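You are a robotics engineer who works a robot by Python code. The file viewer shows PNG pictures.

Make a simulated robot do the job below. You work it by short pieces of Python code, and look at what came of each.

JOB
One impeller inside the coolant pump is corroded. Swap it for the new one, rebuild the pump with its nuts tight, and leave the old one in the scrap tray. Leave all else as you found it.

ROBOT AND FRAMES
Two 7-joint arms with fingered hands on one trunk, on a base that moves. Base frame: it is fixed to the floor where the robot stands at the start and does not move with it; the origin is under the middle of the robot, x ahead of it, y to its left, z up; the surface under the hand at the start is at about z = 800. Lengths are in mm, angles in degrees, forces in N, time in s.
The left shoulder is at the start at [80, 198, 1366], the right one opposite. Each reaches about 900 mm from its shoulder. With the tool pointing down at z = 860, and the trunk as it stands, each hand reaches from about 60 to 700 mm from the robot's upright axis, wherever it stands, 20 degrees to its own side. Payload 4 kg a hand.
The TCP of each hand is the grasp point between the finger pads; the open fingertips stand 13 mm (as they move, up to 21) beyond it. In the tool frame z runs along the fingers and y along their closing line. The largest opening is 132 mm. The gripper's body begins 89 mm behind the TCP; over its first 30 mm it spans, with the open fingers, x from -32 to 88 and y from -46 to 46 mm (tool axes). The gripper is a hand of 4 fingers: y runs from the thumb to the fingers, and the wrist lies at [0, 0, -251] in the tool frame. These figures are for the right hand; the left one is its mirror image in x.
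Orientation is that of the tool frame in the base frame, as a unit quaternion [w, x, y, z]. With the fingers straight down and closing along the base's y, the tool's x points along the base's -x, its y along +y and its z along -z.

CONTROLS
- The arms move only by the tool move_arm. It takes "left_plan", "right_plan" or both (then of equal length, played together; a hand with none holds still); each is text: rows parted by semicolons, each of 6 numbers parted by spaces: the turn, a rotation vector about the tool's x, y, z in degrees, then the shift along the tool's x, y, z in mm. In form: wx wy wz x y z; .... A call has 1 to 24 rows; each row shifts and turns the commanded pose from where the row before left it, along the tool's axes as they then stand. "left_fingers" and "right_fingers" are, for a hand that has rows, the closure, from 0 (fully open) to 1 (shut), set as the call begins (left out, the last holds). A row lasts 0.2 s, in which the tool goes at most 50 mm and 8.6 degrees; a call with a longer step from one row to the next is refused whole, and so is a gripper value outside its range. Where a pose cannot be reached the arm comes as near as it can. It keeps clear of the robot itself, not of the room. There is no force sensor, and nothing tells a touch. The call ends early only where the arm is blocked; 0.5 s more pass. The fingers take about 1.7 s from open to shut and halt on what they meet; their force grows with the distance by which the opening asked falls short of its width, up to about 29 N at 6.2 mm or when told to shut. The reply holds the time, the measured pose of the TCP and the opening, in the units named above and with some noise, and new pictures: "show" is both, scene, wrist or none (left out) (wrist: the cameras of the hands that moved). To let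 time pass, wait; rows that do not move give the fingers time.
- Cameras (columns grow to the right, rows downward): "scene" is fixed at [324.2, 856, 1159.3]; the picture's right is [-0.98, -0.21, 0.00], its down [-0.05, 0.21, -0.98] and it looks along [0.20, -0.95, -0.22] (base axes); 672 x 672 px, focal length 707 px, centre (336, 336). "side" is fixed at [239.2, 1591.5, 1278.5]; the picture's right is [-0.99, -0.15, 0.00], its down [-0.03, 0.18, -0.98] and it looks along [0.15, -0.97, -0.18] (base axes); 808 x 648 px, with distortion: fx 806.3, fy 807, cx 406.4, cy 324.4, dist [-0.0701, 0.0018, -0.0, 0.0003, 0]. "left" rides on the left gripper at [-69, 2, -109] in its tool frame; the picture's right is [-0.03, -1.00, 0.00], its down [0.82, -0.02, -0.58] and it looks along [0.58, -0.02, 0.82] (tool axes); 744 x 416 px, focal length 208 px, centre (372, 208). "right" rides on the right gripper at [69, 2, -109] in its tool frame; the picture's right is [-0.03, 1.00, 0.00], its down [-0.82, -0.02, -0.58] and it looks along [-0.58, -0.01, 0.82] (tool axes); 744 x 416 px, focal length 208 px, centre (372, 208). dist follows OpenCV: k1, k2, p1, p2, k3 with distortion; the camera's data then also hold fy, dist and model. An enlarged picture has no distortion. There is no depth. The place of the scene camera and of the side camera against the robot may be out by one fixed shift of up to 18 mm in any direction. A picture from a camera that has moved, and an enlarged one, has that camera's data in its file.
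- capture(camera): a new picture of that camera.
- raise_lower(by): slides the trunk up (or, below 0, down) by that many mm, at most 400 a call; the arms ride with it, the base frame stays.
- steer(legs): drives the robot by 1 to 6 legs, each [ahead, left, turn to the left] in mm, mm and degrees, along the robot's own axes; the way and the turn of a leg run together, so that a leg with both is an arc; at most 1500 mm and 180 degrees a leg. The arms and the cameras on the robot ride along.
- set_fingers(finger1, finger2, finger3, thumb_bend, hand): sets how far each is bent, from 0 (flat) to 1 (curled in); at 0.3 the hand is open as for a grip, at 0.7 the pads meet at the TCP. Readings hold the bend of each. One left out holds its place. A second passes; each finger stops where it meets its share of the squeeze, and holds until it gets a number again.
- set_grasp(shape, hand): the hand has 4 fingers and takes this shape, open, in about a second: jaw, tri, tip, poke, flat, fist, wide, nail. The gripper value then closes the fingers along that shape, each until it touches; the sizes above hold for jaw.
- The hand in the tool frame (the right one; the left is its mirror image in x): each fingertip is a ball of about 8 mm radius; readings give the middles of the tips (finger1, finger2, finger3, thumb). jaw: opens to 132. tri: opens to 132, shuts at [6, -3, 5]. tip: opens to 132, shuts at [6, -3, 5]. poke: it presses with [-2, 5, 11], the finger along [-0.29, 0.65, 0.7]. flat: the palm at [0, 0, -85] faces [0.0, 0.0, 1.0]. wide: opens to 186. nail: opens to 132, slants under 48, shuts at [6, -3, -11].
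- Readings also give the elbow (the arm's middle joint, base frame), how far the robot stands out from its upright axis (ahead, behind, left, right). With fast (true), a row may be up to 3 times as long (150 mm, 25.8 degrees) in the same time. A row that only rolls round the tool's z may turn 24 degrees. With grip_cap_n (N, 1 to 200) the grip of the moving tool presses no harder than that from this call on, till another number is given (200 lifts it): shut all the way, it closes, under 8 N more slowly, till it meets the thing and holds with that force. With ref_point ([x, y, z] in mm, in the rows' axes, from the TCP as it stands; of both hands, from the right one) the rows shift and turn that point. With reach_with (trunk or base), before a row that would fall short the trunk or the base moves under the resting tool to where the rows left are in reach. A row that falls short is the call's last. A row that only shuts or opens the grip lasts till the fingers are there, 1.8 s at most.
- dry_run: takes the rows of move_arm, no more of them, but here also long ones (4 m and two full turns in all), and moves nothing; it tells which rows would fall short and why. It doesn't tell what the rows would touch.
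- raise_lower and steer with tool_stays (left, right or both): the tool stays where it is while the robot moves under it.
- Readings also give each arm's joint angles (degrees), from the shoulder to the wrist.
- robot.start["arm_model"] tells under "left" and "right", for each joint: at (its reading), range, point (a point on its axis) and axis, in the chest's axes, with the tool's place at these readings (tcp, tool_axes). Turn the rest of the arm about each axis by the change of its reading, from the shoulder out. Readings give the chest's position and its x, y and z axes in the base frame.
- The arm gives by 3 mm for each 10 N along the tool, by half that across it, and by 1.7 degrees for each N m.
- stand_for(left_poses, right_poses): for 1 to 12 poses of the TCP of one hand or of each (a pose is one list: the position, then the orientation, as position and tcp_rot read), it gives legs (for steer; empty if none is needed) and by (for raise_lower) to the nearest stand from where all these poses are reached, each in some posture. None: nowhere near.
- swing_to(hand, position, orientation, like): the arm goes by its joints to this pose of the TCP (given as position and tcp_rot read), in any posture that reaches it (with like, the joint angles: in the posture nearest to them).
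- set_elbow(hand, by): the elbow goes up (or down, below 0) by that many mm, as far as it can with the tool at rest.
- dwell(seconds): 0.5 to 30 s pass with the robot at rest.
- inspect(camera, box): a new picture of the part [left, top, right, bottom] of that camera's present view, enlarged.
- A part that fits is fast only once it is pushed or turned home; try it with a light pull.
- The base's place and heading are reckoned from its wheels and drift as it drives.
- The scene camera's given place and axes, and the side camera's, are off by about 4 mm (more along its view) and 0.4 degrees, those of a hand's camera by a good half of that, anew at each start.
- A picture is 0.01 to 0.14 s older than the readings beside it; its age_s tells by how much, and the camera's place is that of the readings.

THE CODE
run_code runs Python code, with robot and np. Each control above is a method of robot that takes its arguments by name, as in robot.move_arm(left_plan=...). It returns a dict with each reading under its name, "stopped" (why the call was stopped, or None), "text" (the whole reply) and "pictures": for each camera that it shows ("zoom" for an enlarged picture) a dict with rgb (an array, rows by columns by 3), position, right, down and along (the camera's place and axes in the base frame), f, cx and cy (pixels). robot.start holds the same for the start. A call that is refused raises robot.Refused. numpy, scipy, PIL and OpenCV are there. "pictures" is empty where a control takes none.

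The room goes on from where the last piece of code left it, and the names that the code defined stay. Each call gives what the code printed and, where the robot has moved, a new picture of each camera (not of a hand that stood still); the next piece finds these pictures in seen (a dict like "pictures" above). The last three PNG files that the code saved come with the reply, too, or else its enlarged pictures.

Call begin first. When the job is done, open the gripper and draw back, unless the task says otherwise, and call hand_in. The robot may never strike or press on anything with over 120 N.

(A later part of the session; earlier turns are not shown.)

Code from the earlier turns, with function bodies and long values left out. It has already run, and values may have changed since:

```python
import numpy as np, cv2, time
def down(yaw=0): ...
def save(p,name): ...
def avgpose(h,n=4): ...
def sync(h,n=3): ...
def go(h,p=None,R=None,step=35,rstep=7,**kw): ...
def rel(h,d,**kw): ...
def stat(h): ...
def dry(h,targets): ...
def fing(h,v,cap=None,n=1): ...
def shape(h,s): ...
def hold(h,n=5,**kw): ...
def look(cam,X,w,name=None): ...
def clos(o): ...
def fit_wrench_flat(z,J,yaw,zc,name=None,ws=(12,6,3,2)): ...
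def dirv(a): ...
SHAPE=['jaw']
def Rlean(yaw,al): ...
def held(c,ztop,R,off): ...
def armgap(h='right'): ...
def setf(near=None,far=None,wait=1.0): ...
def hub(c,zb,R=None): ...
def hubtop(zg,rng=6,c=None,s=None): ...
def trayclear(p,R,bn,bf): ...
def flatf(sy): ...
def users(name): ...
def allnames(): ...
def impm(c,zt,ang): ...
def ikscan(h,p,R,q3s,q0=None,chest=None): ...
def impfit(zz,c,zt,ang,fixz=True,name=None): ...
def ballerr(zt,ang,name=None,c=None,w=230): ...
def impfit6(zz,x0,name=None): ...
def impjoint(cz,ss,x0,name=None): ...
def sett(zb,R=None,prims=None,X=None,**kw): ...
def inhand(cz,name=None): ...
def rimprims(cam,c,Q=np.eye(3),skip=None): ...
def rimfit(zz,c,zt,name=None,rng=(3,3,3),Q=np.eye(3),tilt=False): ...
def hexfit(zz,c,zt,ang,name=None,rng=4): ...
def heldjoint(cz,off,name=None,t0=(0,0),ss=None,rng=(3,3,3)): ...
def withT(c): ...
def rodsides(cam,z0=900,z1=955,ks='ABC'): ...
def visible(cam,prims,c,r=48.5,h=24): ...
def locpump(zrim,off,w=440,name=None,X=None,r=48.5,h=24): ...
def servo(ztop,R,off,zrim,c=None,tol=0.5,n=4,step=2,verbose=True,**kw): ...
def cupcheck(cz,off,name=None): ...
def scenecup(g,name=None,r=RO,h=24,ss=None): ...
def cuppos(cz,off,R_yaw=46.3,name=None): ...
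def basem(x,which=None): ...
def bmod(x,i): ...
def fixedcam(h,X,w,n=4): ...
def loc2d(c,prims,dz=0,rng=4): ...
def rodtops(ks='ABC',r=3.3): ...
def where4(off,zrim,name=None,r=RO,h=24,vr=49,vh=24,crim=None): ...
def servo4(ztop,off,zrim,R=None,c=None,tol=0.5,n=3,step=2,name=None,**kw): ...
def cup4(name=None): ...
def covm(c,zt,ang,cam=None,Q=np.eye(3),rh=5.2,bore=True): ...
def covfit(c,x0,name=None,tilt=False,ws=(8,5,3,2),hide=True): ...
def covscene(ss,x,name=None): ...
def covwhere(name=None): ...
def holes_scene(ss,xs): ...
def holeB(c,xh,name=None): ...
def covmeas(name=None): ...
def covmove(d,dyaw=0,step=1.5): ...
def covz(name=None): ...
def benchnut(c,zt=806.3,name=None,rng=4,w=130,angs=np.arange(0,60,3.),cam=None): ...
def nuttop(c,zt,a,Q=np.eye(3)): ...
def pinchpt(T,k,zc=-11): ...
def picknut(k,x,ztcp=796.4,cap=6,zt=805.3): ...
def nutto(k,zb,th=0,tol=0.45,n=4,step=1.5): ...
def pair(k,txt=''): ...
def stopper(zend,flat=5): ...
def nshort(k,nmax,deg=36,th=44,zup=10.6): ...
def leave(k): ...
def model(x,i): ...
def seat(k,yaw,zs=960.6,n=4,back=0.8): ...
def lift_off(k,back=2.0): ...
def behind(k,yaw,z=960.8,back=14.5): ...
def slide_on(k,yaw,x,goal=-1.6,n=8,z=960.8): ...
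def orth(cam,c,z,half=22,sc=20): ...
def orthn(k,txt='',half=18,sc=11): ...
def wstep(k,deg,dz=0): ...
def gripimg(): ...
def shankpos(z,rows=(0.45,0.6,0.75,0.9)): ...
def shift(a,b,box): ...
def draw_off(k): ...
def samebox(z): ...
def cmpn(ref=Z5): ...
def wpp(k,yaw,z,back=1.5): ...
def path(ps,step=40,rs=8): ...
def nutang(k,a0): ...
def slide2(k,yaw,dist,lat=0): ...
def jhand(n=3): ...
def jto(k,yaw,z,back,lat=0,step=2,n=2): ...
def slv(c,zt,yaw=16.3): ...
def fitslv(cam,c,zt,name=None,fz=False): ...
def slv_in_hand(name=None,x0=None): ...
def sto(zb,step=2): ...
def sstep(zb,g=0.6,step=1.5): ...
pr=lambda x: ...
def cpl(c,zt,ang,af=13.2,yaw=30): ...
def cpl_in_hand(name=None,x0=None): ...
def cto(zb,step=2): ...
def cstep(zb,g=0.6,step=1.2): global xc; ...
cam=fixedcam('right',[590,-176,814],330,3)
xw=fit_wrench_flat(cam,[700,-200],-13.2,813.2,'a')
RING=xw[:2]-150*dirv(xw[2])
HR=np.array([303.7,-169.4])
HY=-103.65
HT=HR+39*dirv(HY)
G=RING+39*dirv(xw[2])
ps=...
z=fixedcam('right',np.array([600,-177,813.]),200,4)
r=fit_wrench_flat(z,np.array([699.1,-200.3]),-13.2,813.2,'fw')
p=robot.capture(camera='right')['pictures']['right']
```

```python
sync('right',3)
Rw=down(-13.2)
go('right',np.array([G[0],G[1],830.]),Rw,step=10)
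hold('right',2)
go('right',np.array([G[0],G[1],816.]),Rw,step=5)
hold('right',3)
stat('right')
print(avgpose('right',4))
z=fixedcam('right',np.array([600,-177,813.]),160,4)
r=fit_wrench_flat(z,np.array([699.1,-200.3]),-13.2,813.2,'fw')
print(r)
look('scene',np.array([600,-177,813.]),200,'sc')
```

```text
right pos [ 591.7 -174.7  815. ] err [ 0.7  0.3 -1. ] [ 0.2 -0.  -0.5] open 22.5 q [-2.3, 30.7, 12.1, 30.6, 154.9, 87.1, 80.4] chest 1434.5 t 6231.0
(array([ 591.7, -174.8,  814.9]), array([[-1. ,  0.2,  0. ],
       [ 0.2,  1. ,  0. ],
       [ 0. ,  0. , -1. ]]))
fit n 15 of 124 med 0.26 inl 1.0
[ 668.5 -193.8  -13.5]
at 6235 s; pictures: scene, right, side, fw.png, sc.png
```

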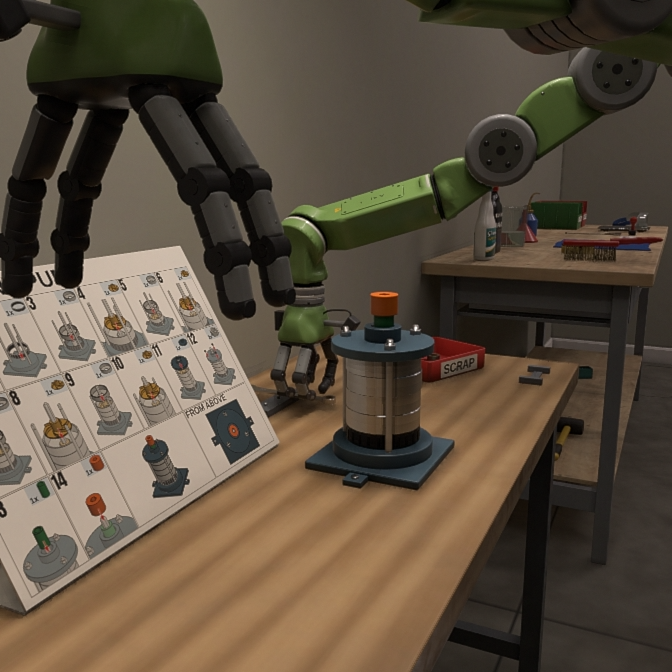

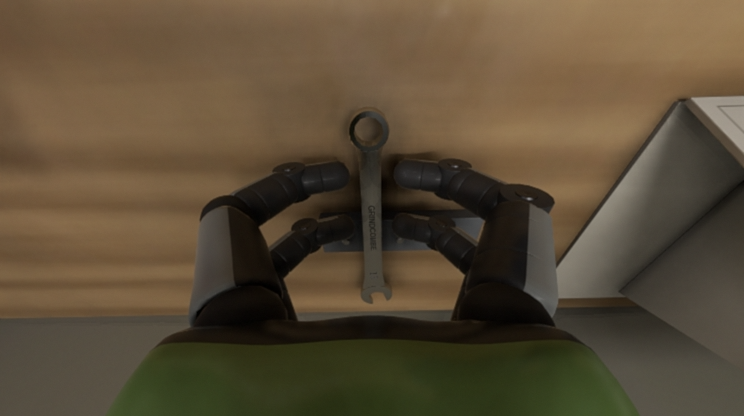

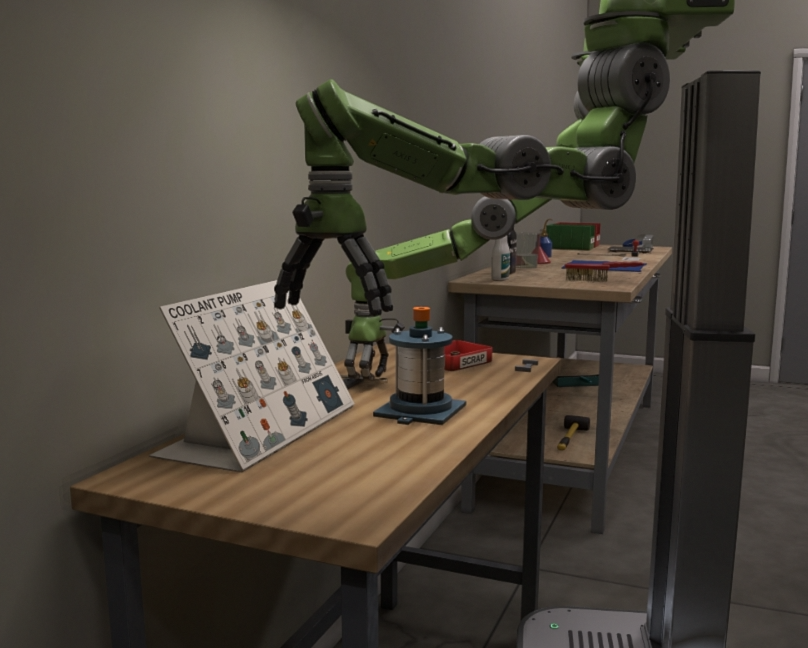

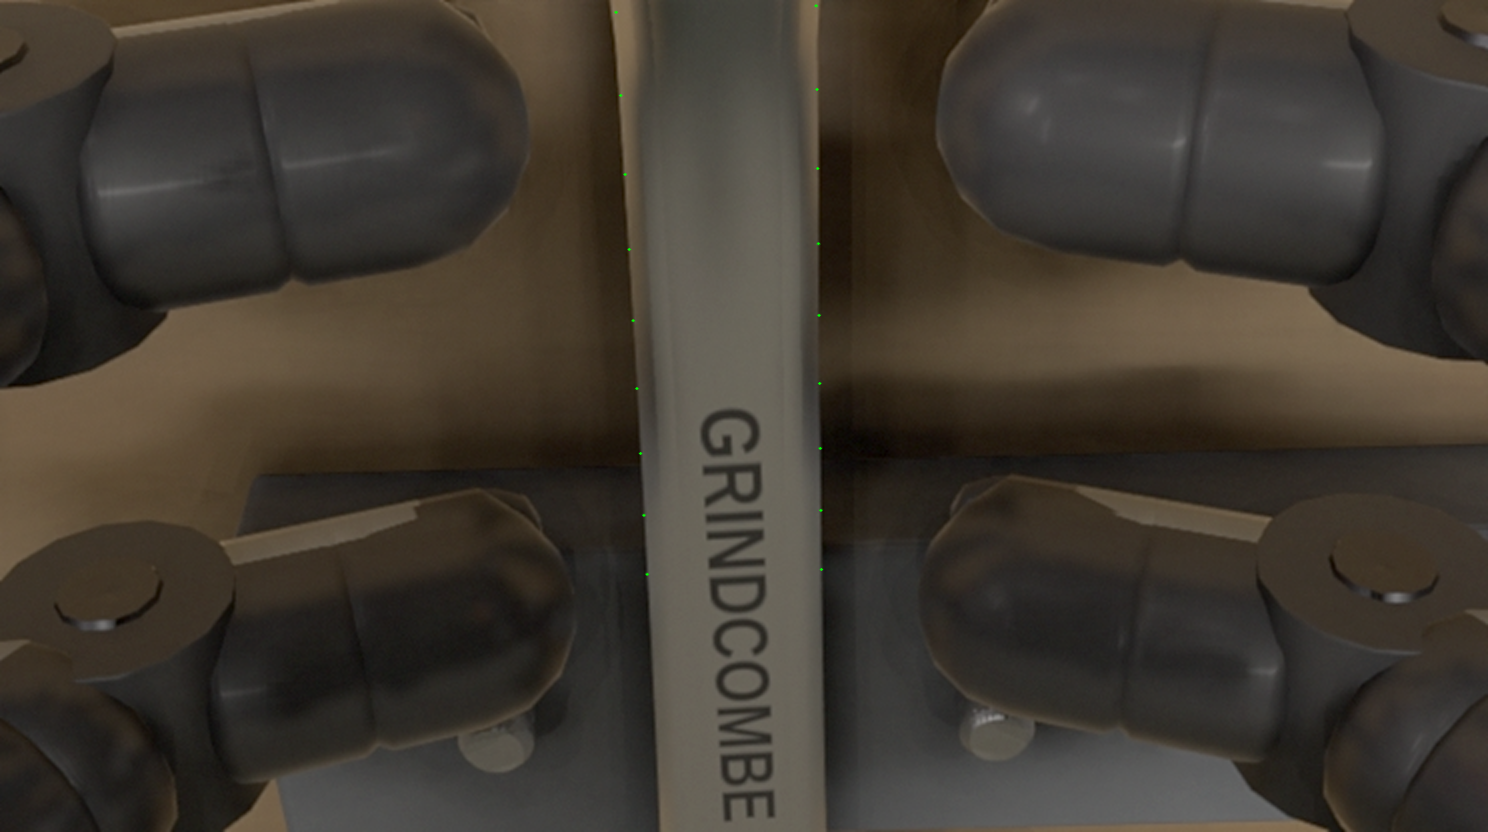

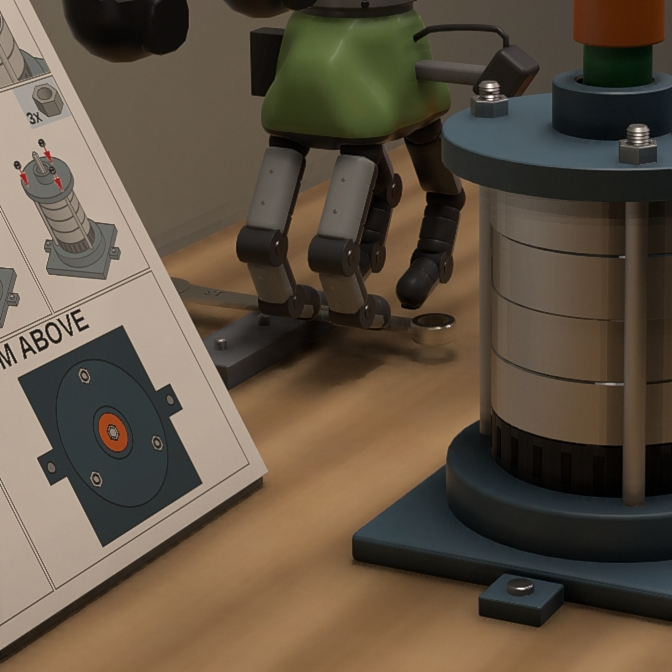

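```python
go('right',np.array([G[0]-0.7,G[1]-0.1,809.]),Rw,step=2.5)
hold('right',3)
stat('right')
print(avgpose('right',4)[0])
z=fixedcam('right',np.array([595,-176,813.]),200,4)
save(z,'zz')
look('scene',np.array([595,-176,813.]),130,'sc')
```

```text
right pos [ 591.4 -175.2  809.7] err [ 1.1 -0.1  0.7] [ 0.2 -0.  -0.5] open 22.5 q [-2.3, 32.2, 10.2, 29.4, 155.7, 85.1, 81.1] chest 1434.5 t 6236.9
[ 591.4 -175.3  809.7]
at 6241 s; pictures: scene, right, side, zz.png, sc.png
```

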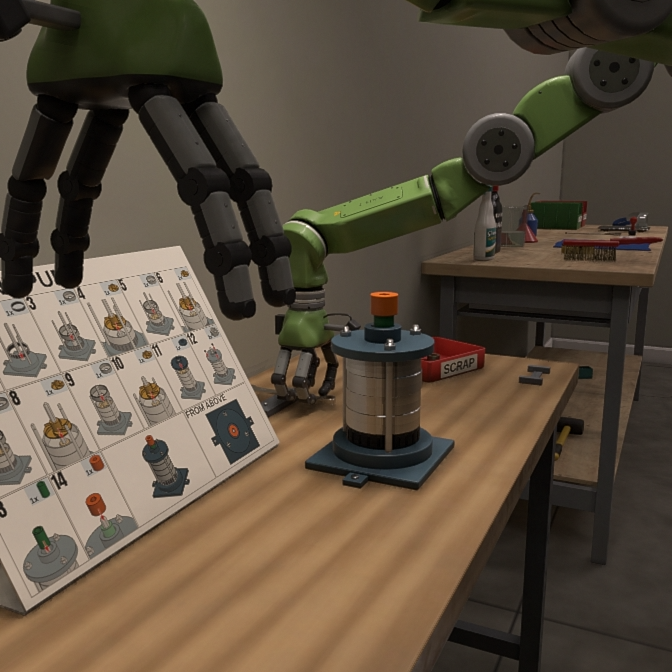

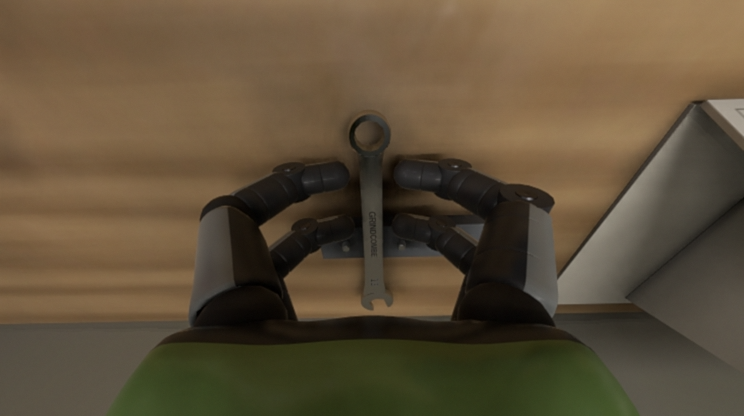

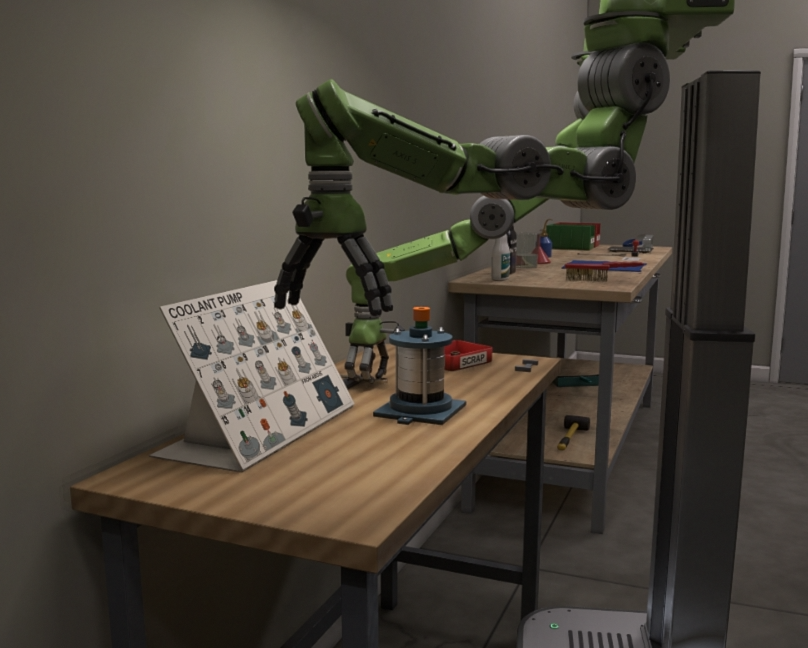

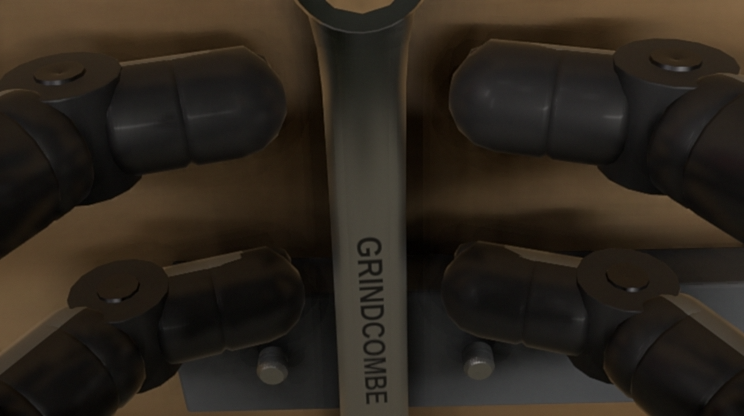

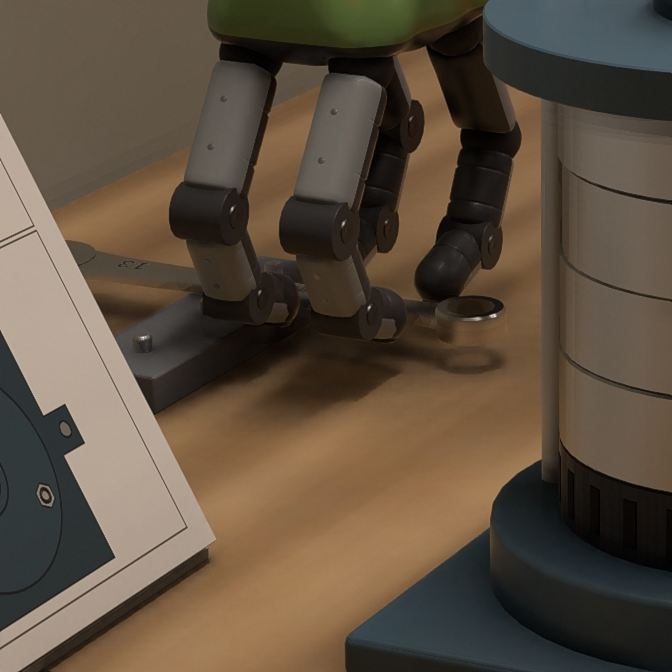

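```python
for k in range(3):
    zz=avgpose('right',3)[0][2]
    if zz<808.3: break
    rel('right',np.array([0,0,-min(1.5,zz-807.9)]),step=1)
    hold('right',3)
stat('right')
r=fing('right',1.0,cap=5)
hold('right',5)
stat('right')
z=fixedcam('right',np.array([595,-176,813.]),200,4)
save(z,'zz')
look('scene',np.array([595,-176,813.]),130,'sc')
```

```text
right pos [ 590.6 -174.9  807.6] err [0.3 0.2 0.1] [ 0.2 -0.  -0.5] open 22.5 q [-2.3, 32.6, 9.7, 29.1, 156.0, 84.5, 81.4] chest 1434.5 t 6245.3
right pos [ 590.3 -175.   807.6] err [0.  0.1 0.1] [ 0.2 -0.1 -0.5] open 9.2 q [-2.3, 32.5, 9.8, 29.3, 155.9, 84.6, 81.4] chest 1434.6 t 6247.6
at 6250 s; pictures: scene, right, side, zz.png, sc.png
```

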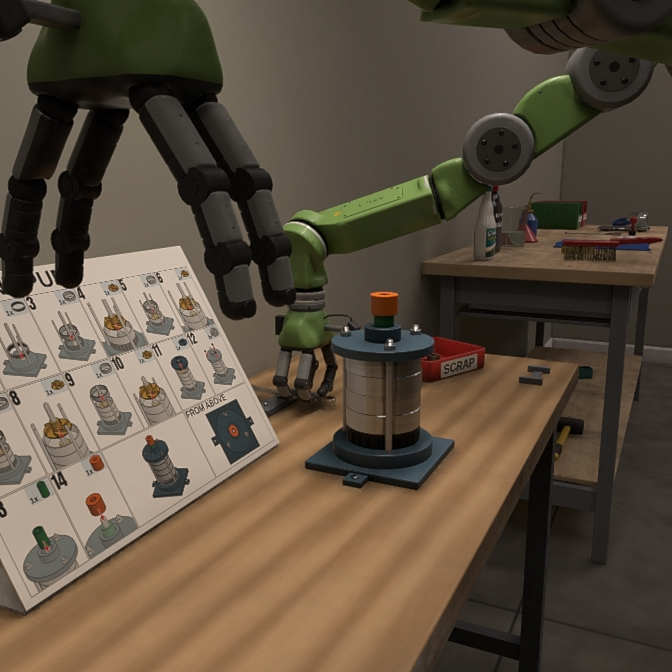

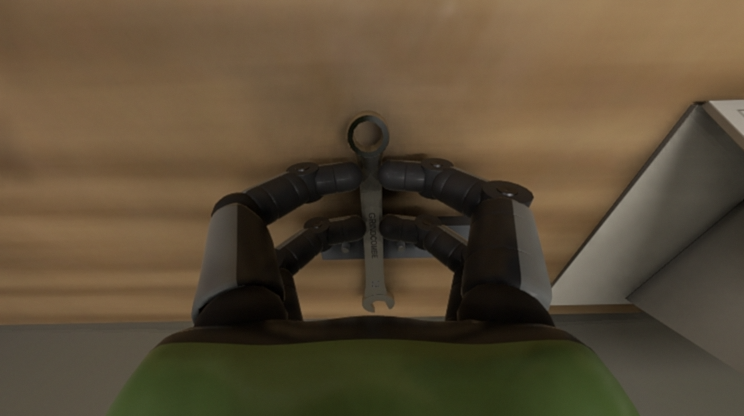

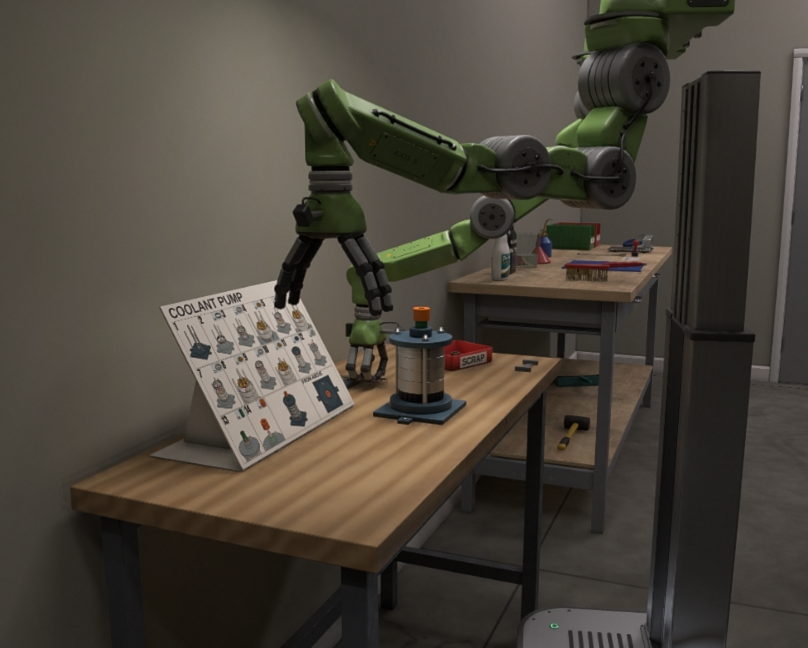

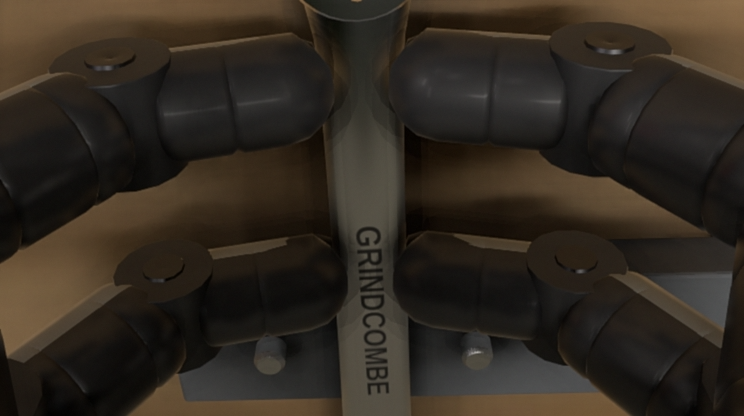

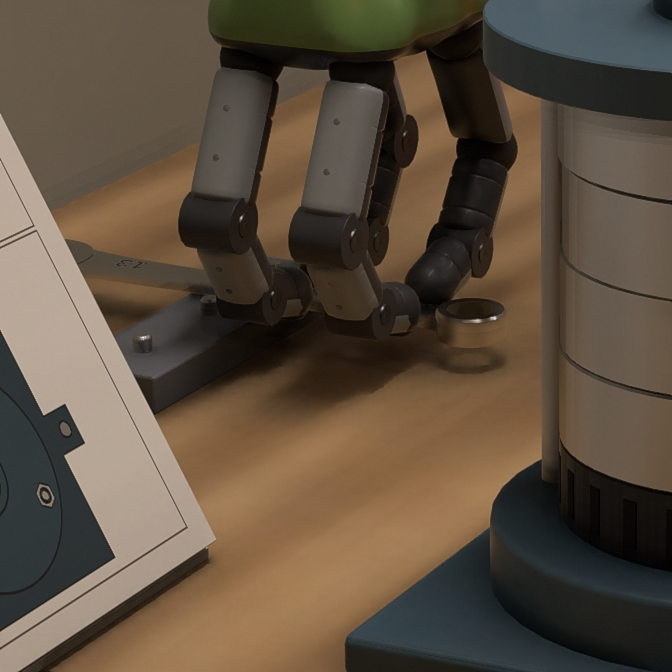

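```python
rel('right',np.array([0,0,8.]),step=1.5)
hold('right',6)
stat('right')
z=fixedcam('right',np.array([595,-176,821.]),200,4)
save(z,'zz')
look('scene',np.array([605,-176,818.]),170,'sc')
```

```text
right pos [ 590.4 -175.3  815.7] err [ 0.1 -0.2  0.2] [ 0.3 -0.  -0.3] open 9.2 q [-2.3, 30.3, 12.3, 31.0, 154.8, 87.4, 80.2] chest 1434.5 t 6252.5
at 6255 s; pictures: scene, right, side, zz.png, sc.png
```

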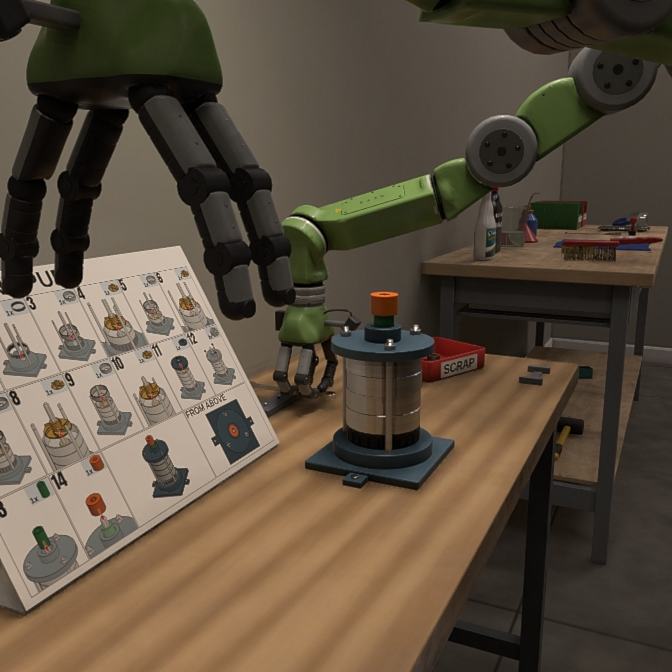

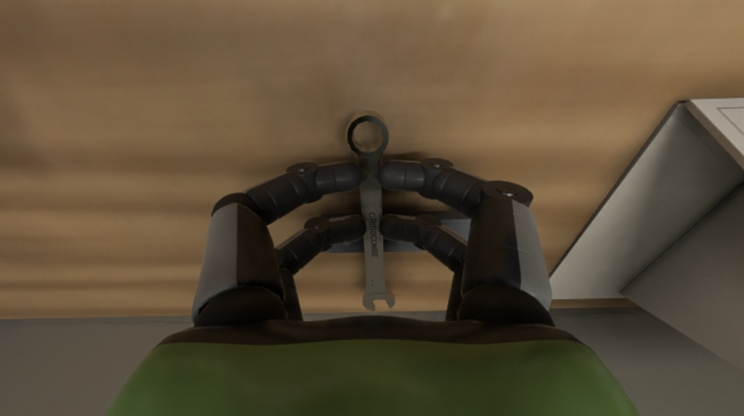

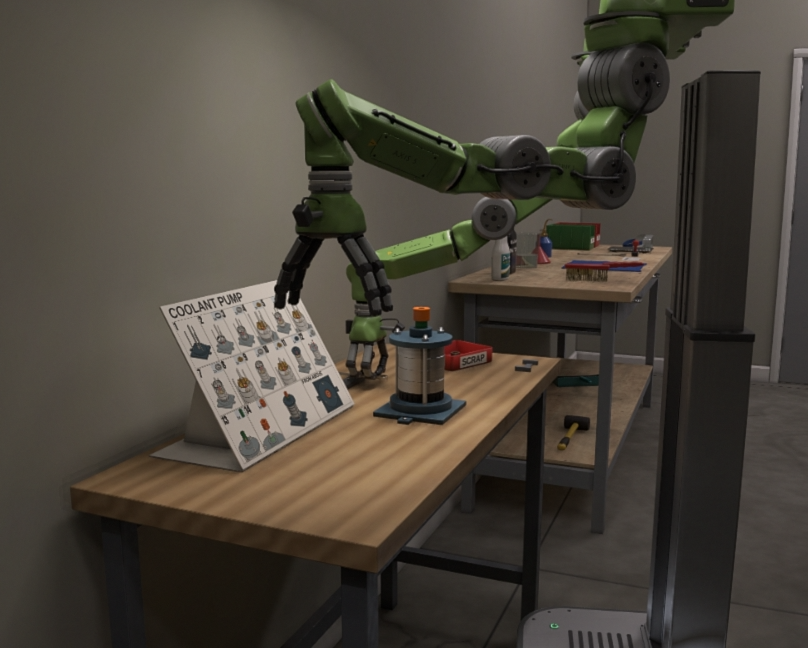

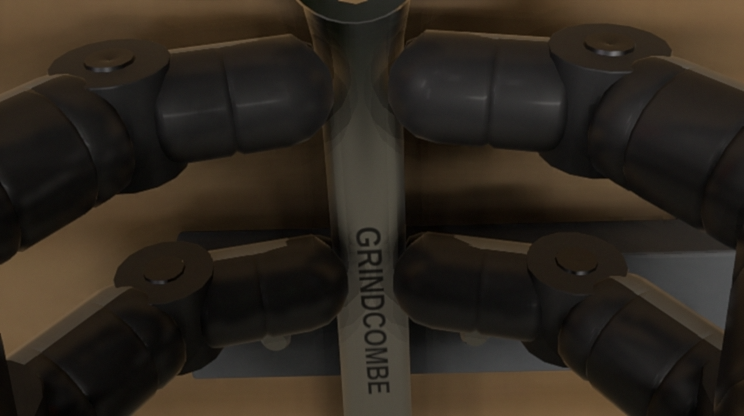

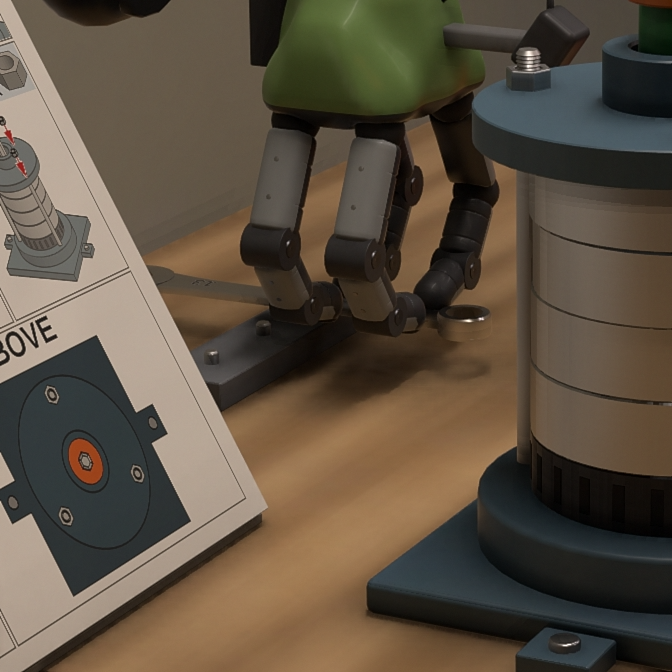

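```python
go('right',np.array([G[0],G[1],838.]),Rw,step=3)
hold('right',2)
go('right',np.array([520,-200,838.]),down(-30),step=7,rstep=2)
stat('right')
go('right',np.array([430,-215,838.]),down(-60),step=7,rstep=2.5)
hold('right',2)
stat('right')
```

```text
right pos [ 520.3 -198.4  838.7] err [0.3 1.6 0.7] [ 0.2  0.1 -0.4] open 8.7 q [0.5, 4.2, 29.7, 52.5, 147.4, 104.4, 87.1] chest 1432.3 t 6259.7
right pos [ 429.3 -214.5  837.5] err [-0.7  0.5 -0.5] [ 0.2  0.1 -0.3] open 8.7 q [3.2, -15.8, 34.5, 71.5, 144.8, 109.8, 111.6] chest 1432.7 t 6263.6
at 6264 s; pictures: scene, right, side
```

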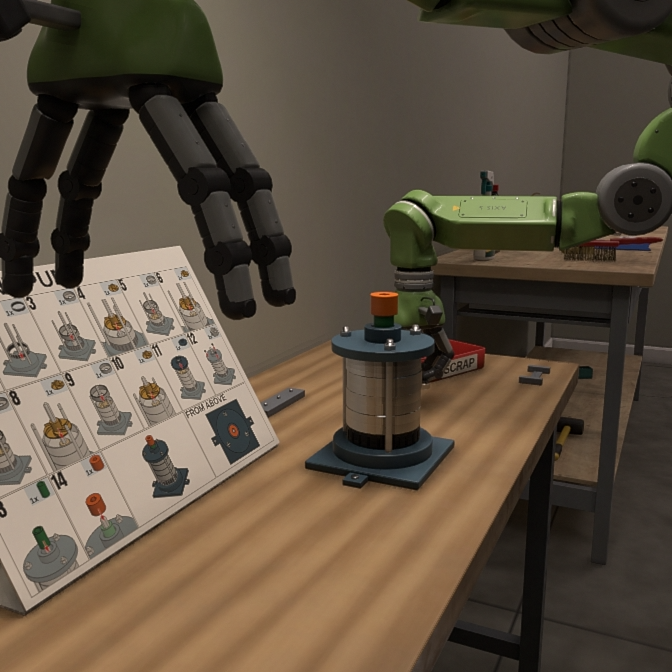

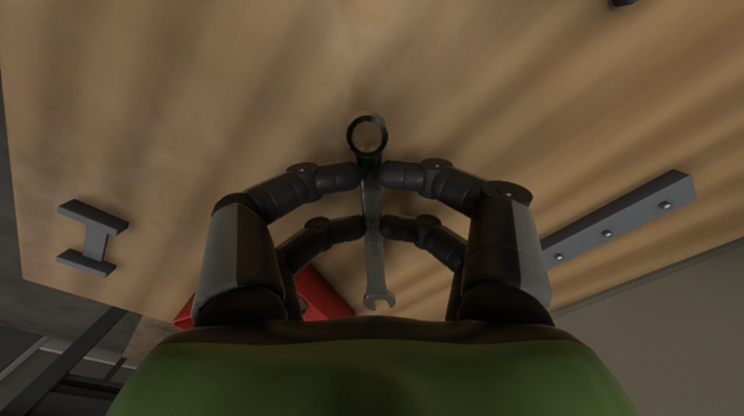

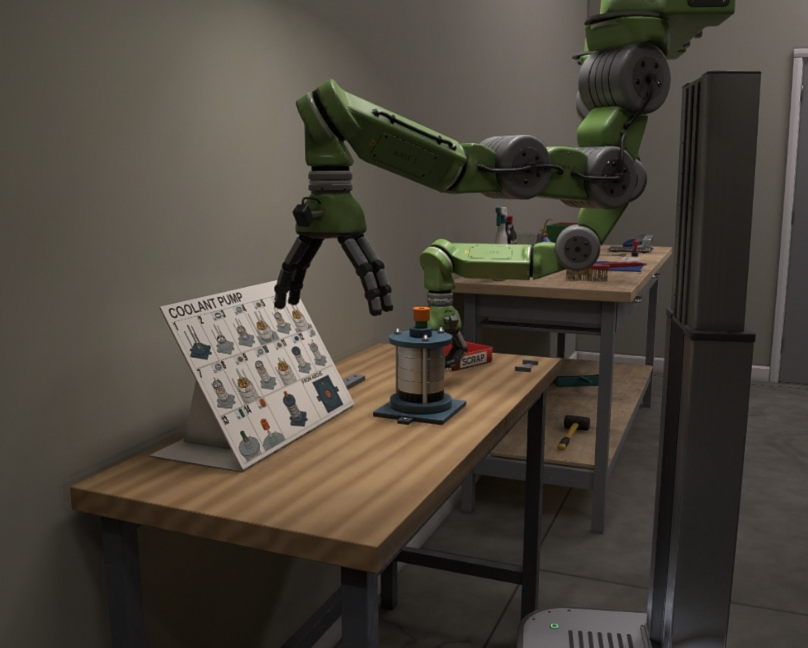

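```python
tg=[(np.array([350,-212,838.]),down(-90)),(np.array([HT[0],HT[1],838.]),down(HY)),(np.array([HT[0],HT[1],798.]),down(HY))]
t=dry('right',tg)
print(t[:600])
print([j['range'] for j in robot.start['arm_model']['right']['joints']] if 'joints' in robot.start['arm_model']['right'] else list(robot.start['arm_model']['right'].keys()))
```

```text
every row is in reach
right fingertips at the last pose, as now bent (base frame): [[309.0, -191.0, 808.0], [300.0, -226.0, 808.0], [278.0, -220.0, 808.0], [286.0, -185.0, 808.0]]
['at', 'range', 'point', 'axis', 'slides', 'tcp', 'tool_axes']
at 6264 s; pictures: scene, side
```

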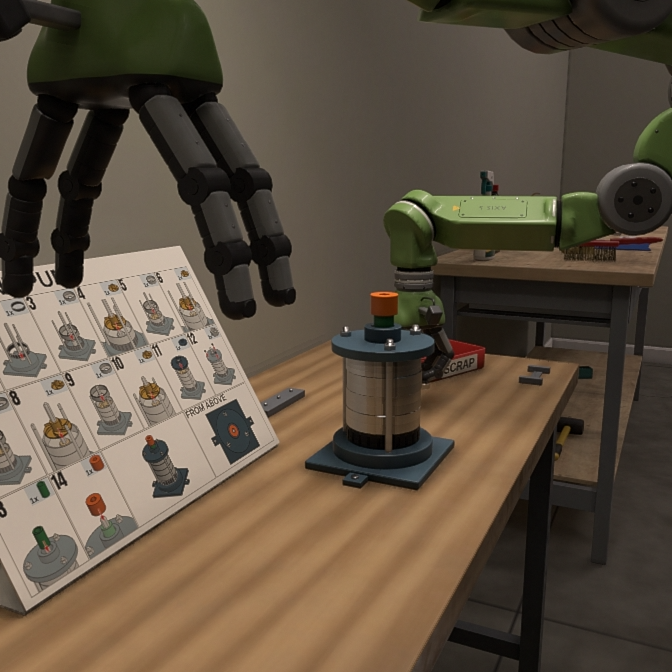

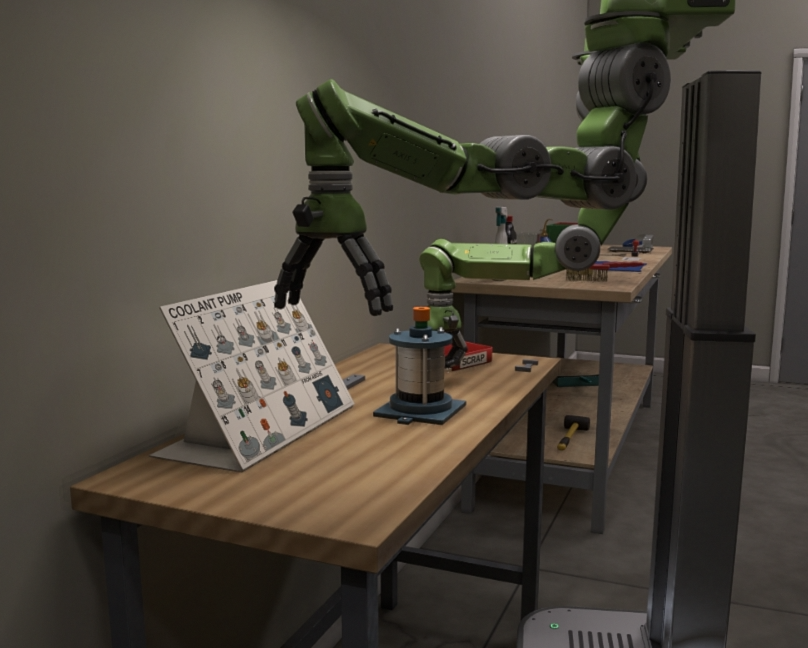

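```python
go('right',*tg[0],step=6,rstep=2.5)
stat('right')
go('right',*tg[1],step=5,rstep=2)
hold('right',2)
stat('right')
go('right',np.array([HT[0],HT[1],808.]),down(HY),step=4)
hold('right',3)
stat('right')
look('scene',np.array([286,-240,810.]),200,'sc')
```

```text
right pos [ 349.3 -211.1  836.5] err [-0.7  0.9 -1.5] [ 0.3  0.2 -0. ] open 8.7 q [3.4, -31.7, 37.1, 84.3, 145.2, 109.2, 141.6] chest 1432.7 t 6266.8
right pos [ 293.6 -206.3  837.7] err [-0.9  1.  -0.3] [ 0.   0.  -0.3] open 8.7 q [2.6, -40.9, 35.1, 94.0, 146.1, 106.7, 157.5] chest 1433.6 t 6270.1
right pos [ 294.6 -203.8  807.9] err [ 0.1  3.5 -0.1] [-0.  -0.2 -0.3] open 8.7 q [2.3, -37.8, 31.1, 90.2, 149.0, 100.5, 160.7] chest 1433.6 t 6272.7
at 6273 s; pictures: scene, right, side, sc.png
```

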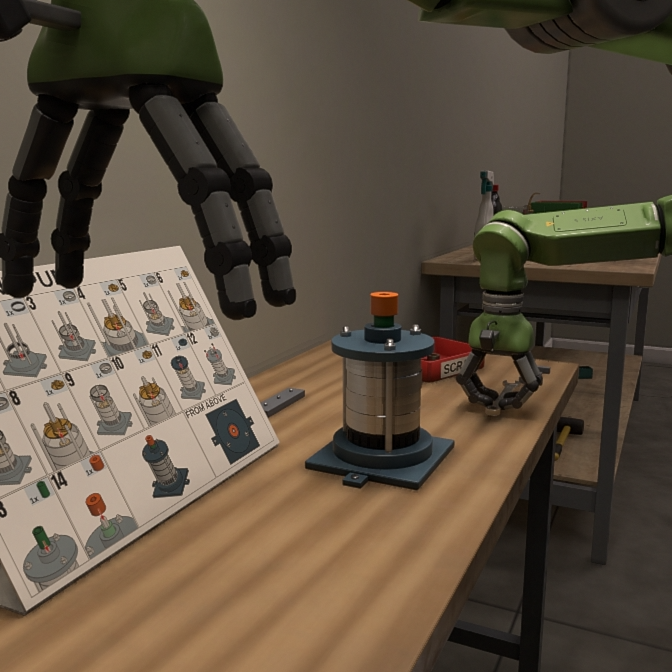

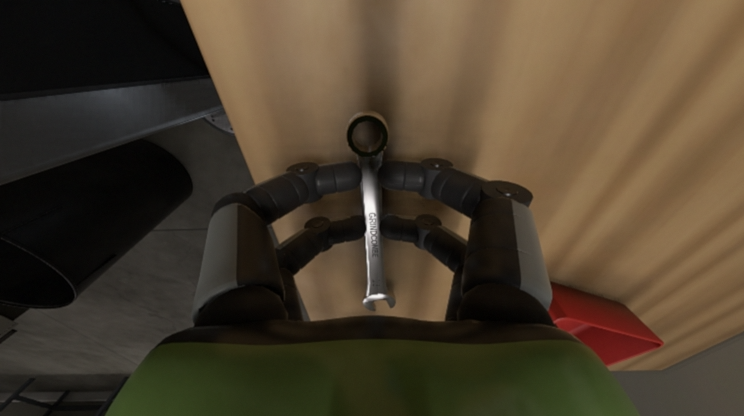

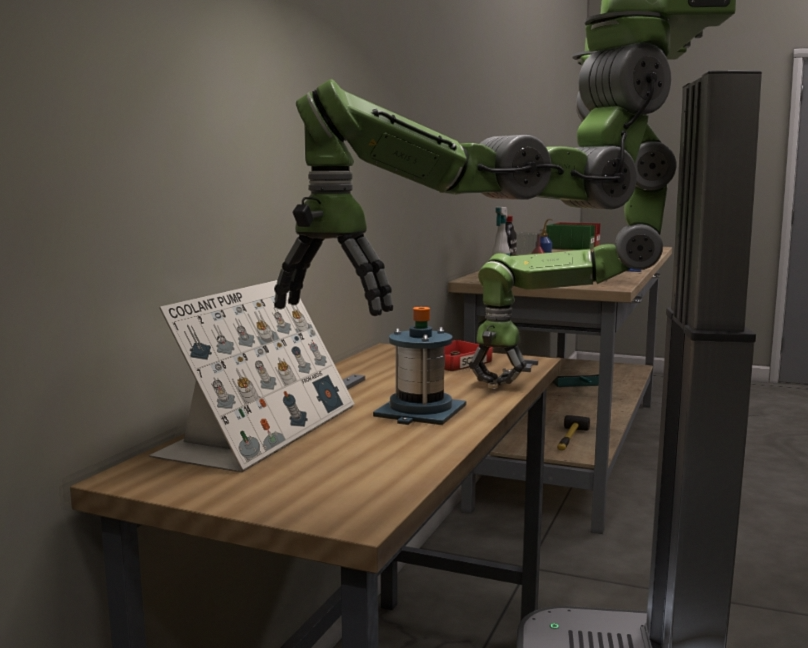

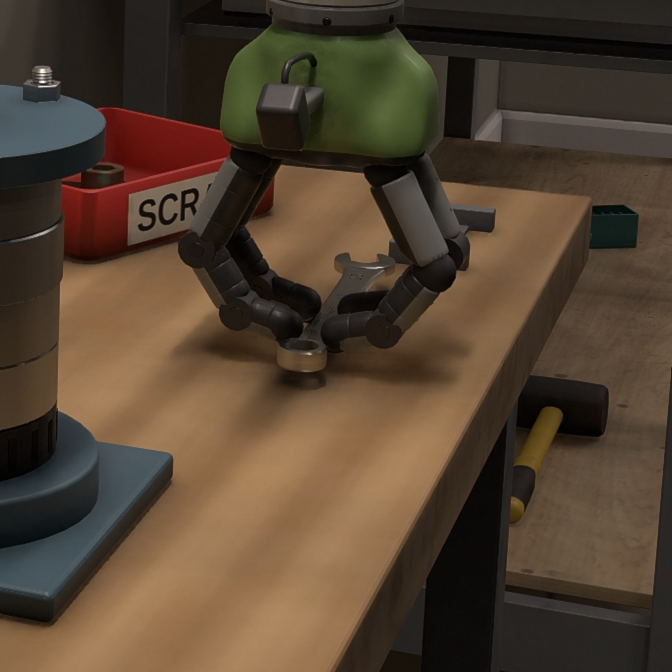

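```python
go('right',np.array([HT[0],HT[1]-2.5,801.]),down(HY),step=2)
hold('right',3)
stat('right')
for k in range(5):
    zz=avgpose('right',3)[0][2]
    if zz<798.2: break
    rel('right',np.array([0,0,-min(1.2,zz-797.8)]),step=0.7)
    hold('right',3)
    stat('right')
look('scene',np.array([290,-220,805.]),140,'sc')
from PIL import Image
a=robot.start['pictures']['scene']['rgb']; b=robot.capture(camera='scene')['pictures']['scene']['rgb']
A=Image.fromarray(a[330:450,440:600]).resize((800,600),Image.LANCZOS);B=Image.fromarray(b[330:450,440:600]).resize((800,600),Image.LANCZOS)
C=Image.new('RGB',(1600,600));C.paste(A,(0,0));C.paste(B,(800,0));C.save('cmp.png')
```

```text
right pos [ 293.5 -207.9  800.2] err [-1.   1.9 -0.8] [-0.  -0.2 -0.3] open 8.6 q [3.1, -37.2, 30.2, 89.4, 149.7, 98.8, 160.7] chest 1433.6 t 6274.7
right pos [ 293.4 -207.3  798.3] err [-1.1  2.5 -1.5] [ 0.1 -0.1 -0.3] open 9.3 q [3.2, -36.9, 30.0, 89.0, 150.0, 98.5, 160.6] chest 1433.6 t 6278.3
right pos [ 293.4 -207.3  798.3] err [-1.1  2.5 -1. ] [ 0.1 -0.1 -0.3] open 9.3 q [3.2, -36.9, 30.0, 89.0, 150.0, 98.5, 160.6] chest 1433.6 t 6280.8
right pos [ 293.6 -207.4  798.1] err [-0.9  2.4 -0.7] [ 0.1 -0.1 -0.3] open 9.4 q [3.3, -36.8, 30.0, 89.0, 150.1, 98.4, 160.6] chest 1433.7 t 6283.4
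at 6285 s; pictures: scene, right, side, sc.png, cmp.png
```

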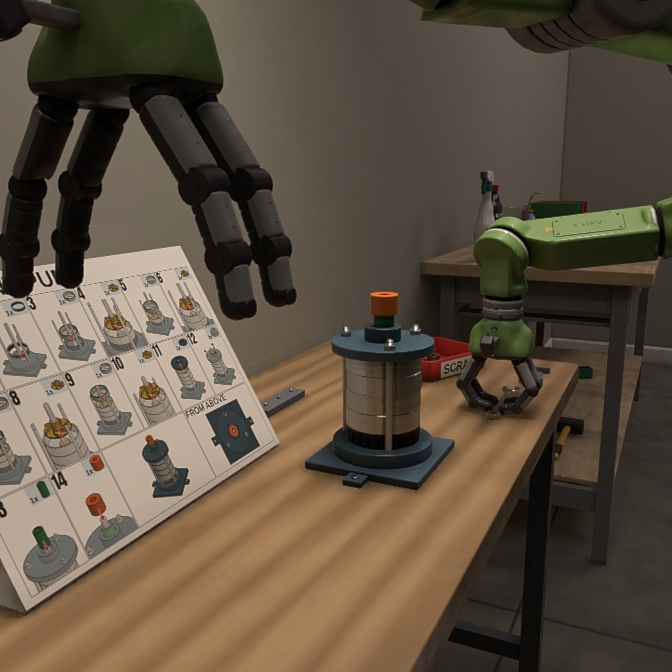

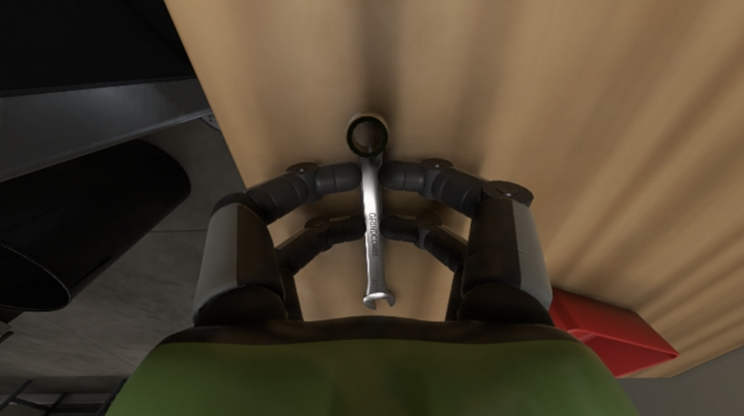

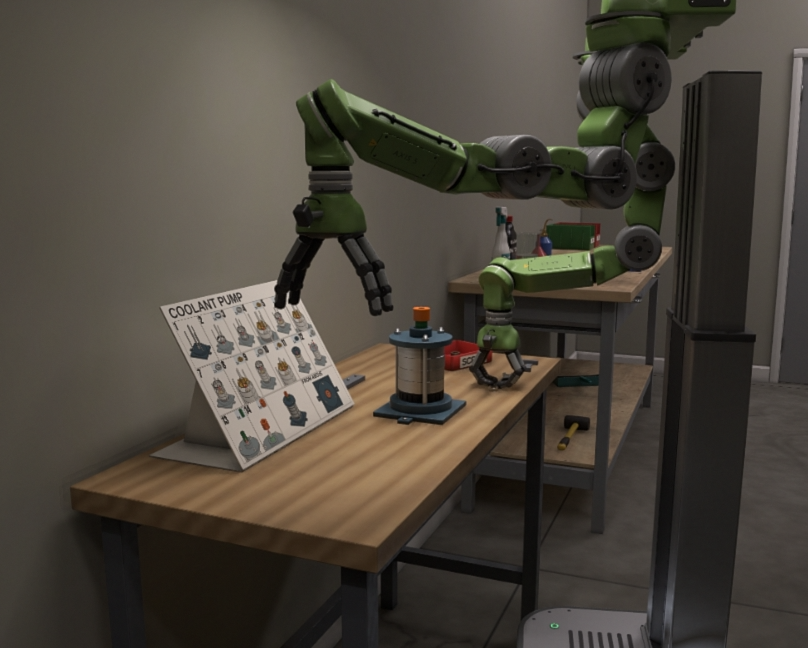

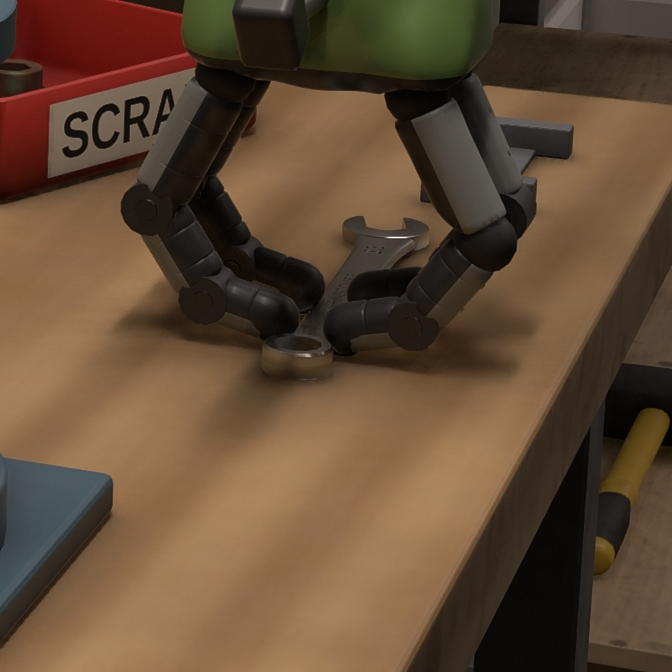

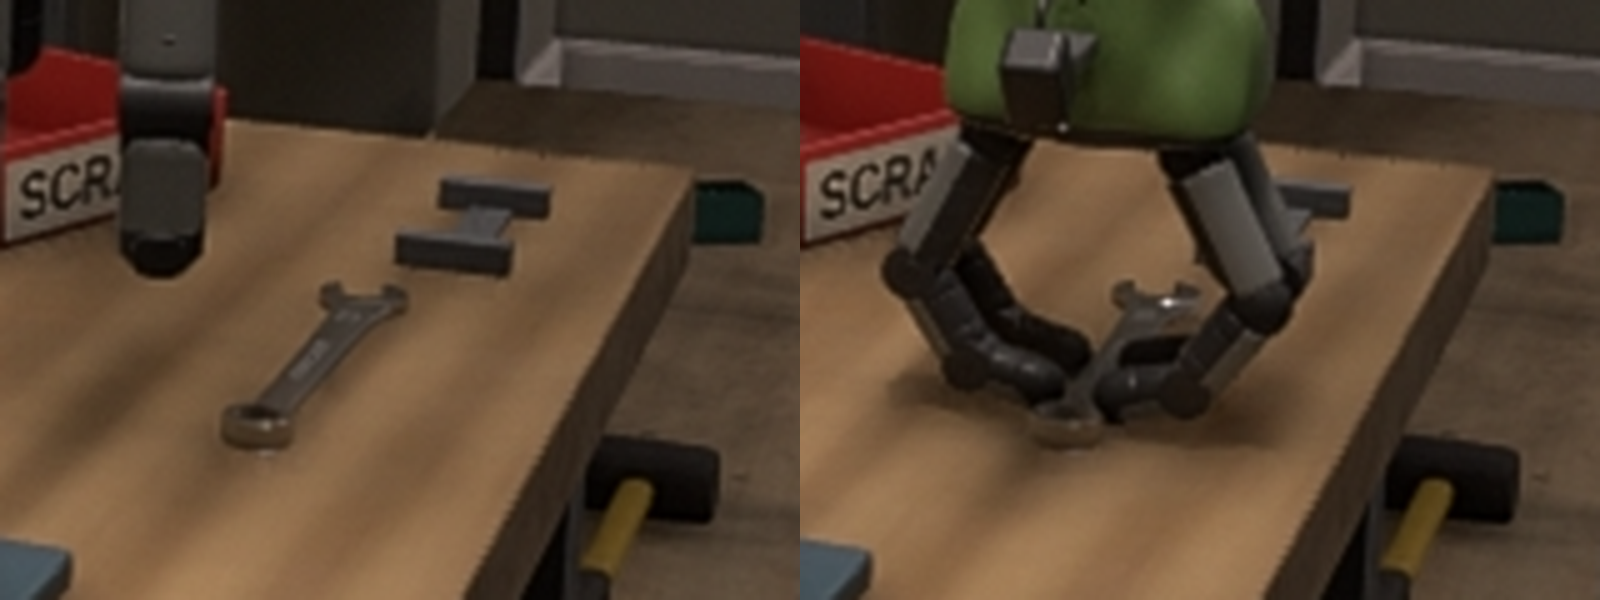

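```python
print(SHAPE, clos(24))
fing('right',clos(14),cap=5); hold('right',3); stat('right')
fing('right',clos(24),cap=5); hold('right',3); stat('right')
rel('right',np.array([0,0,12.]),step=2); hold('right',2); stat('right')
look('scene',np.array([290,-220,805.]),140,'sc')
```

```text
['nail'] 0.8181818181818181
right pos [ 293.7 -207.7  797.7] err [-0.8  2.1 -1.1] [-0.2  0.  -0.3] open 13.0 q [2.9, -36.7, 29.8, 88.8, 149.9, 98.3, 161.0] chest 1433.6 t 6286.5
right pos [ 293.7 -207.7  797.7] err [-0.8  2.1 -1.1] [-0.1 -0.1 -0.3] open 23.2 q [2.9, -36.7, 29.8, 88.8, 149.9, 98.3, 161.0] chest 1433.6 t 6288.0
right pos [ 293.7 -208.6  807.5] err [-0.8  1.2 -3.3] [-0.1 -0.1 -0.3] open 23.2 q [3.0, -37.8, 31.1, 90.4, 148.9, 100.5, 159.9] chest 1433.6 t 6290.0
at 6290 s; pictures: scene, right, side, sc.png
```

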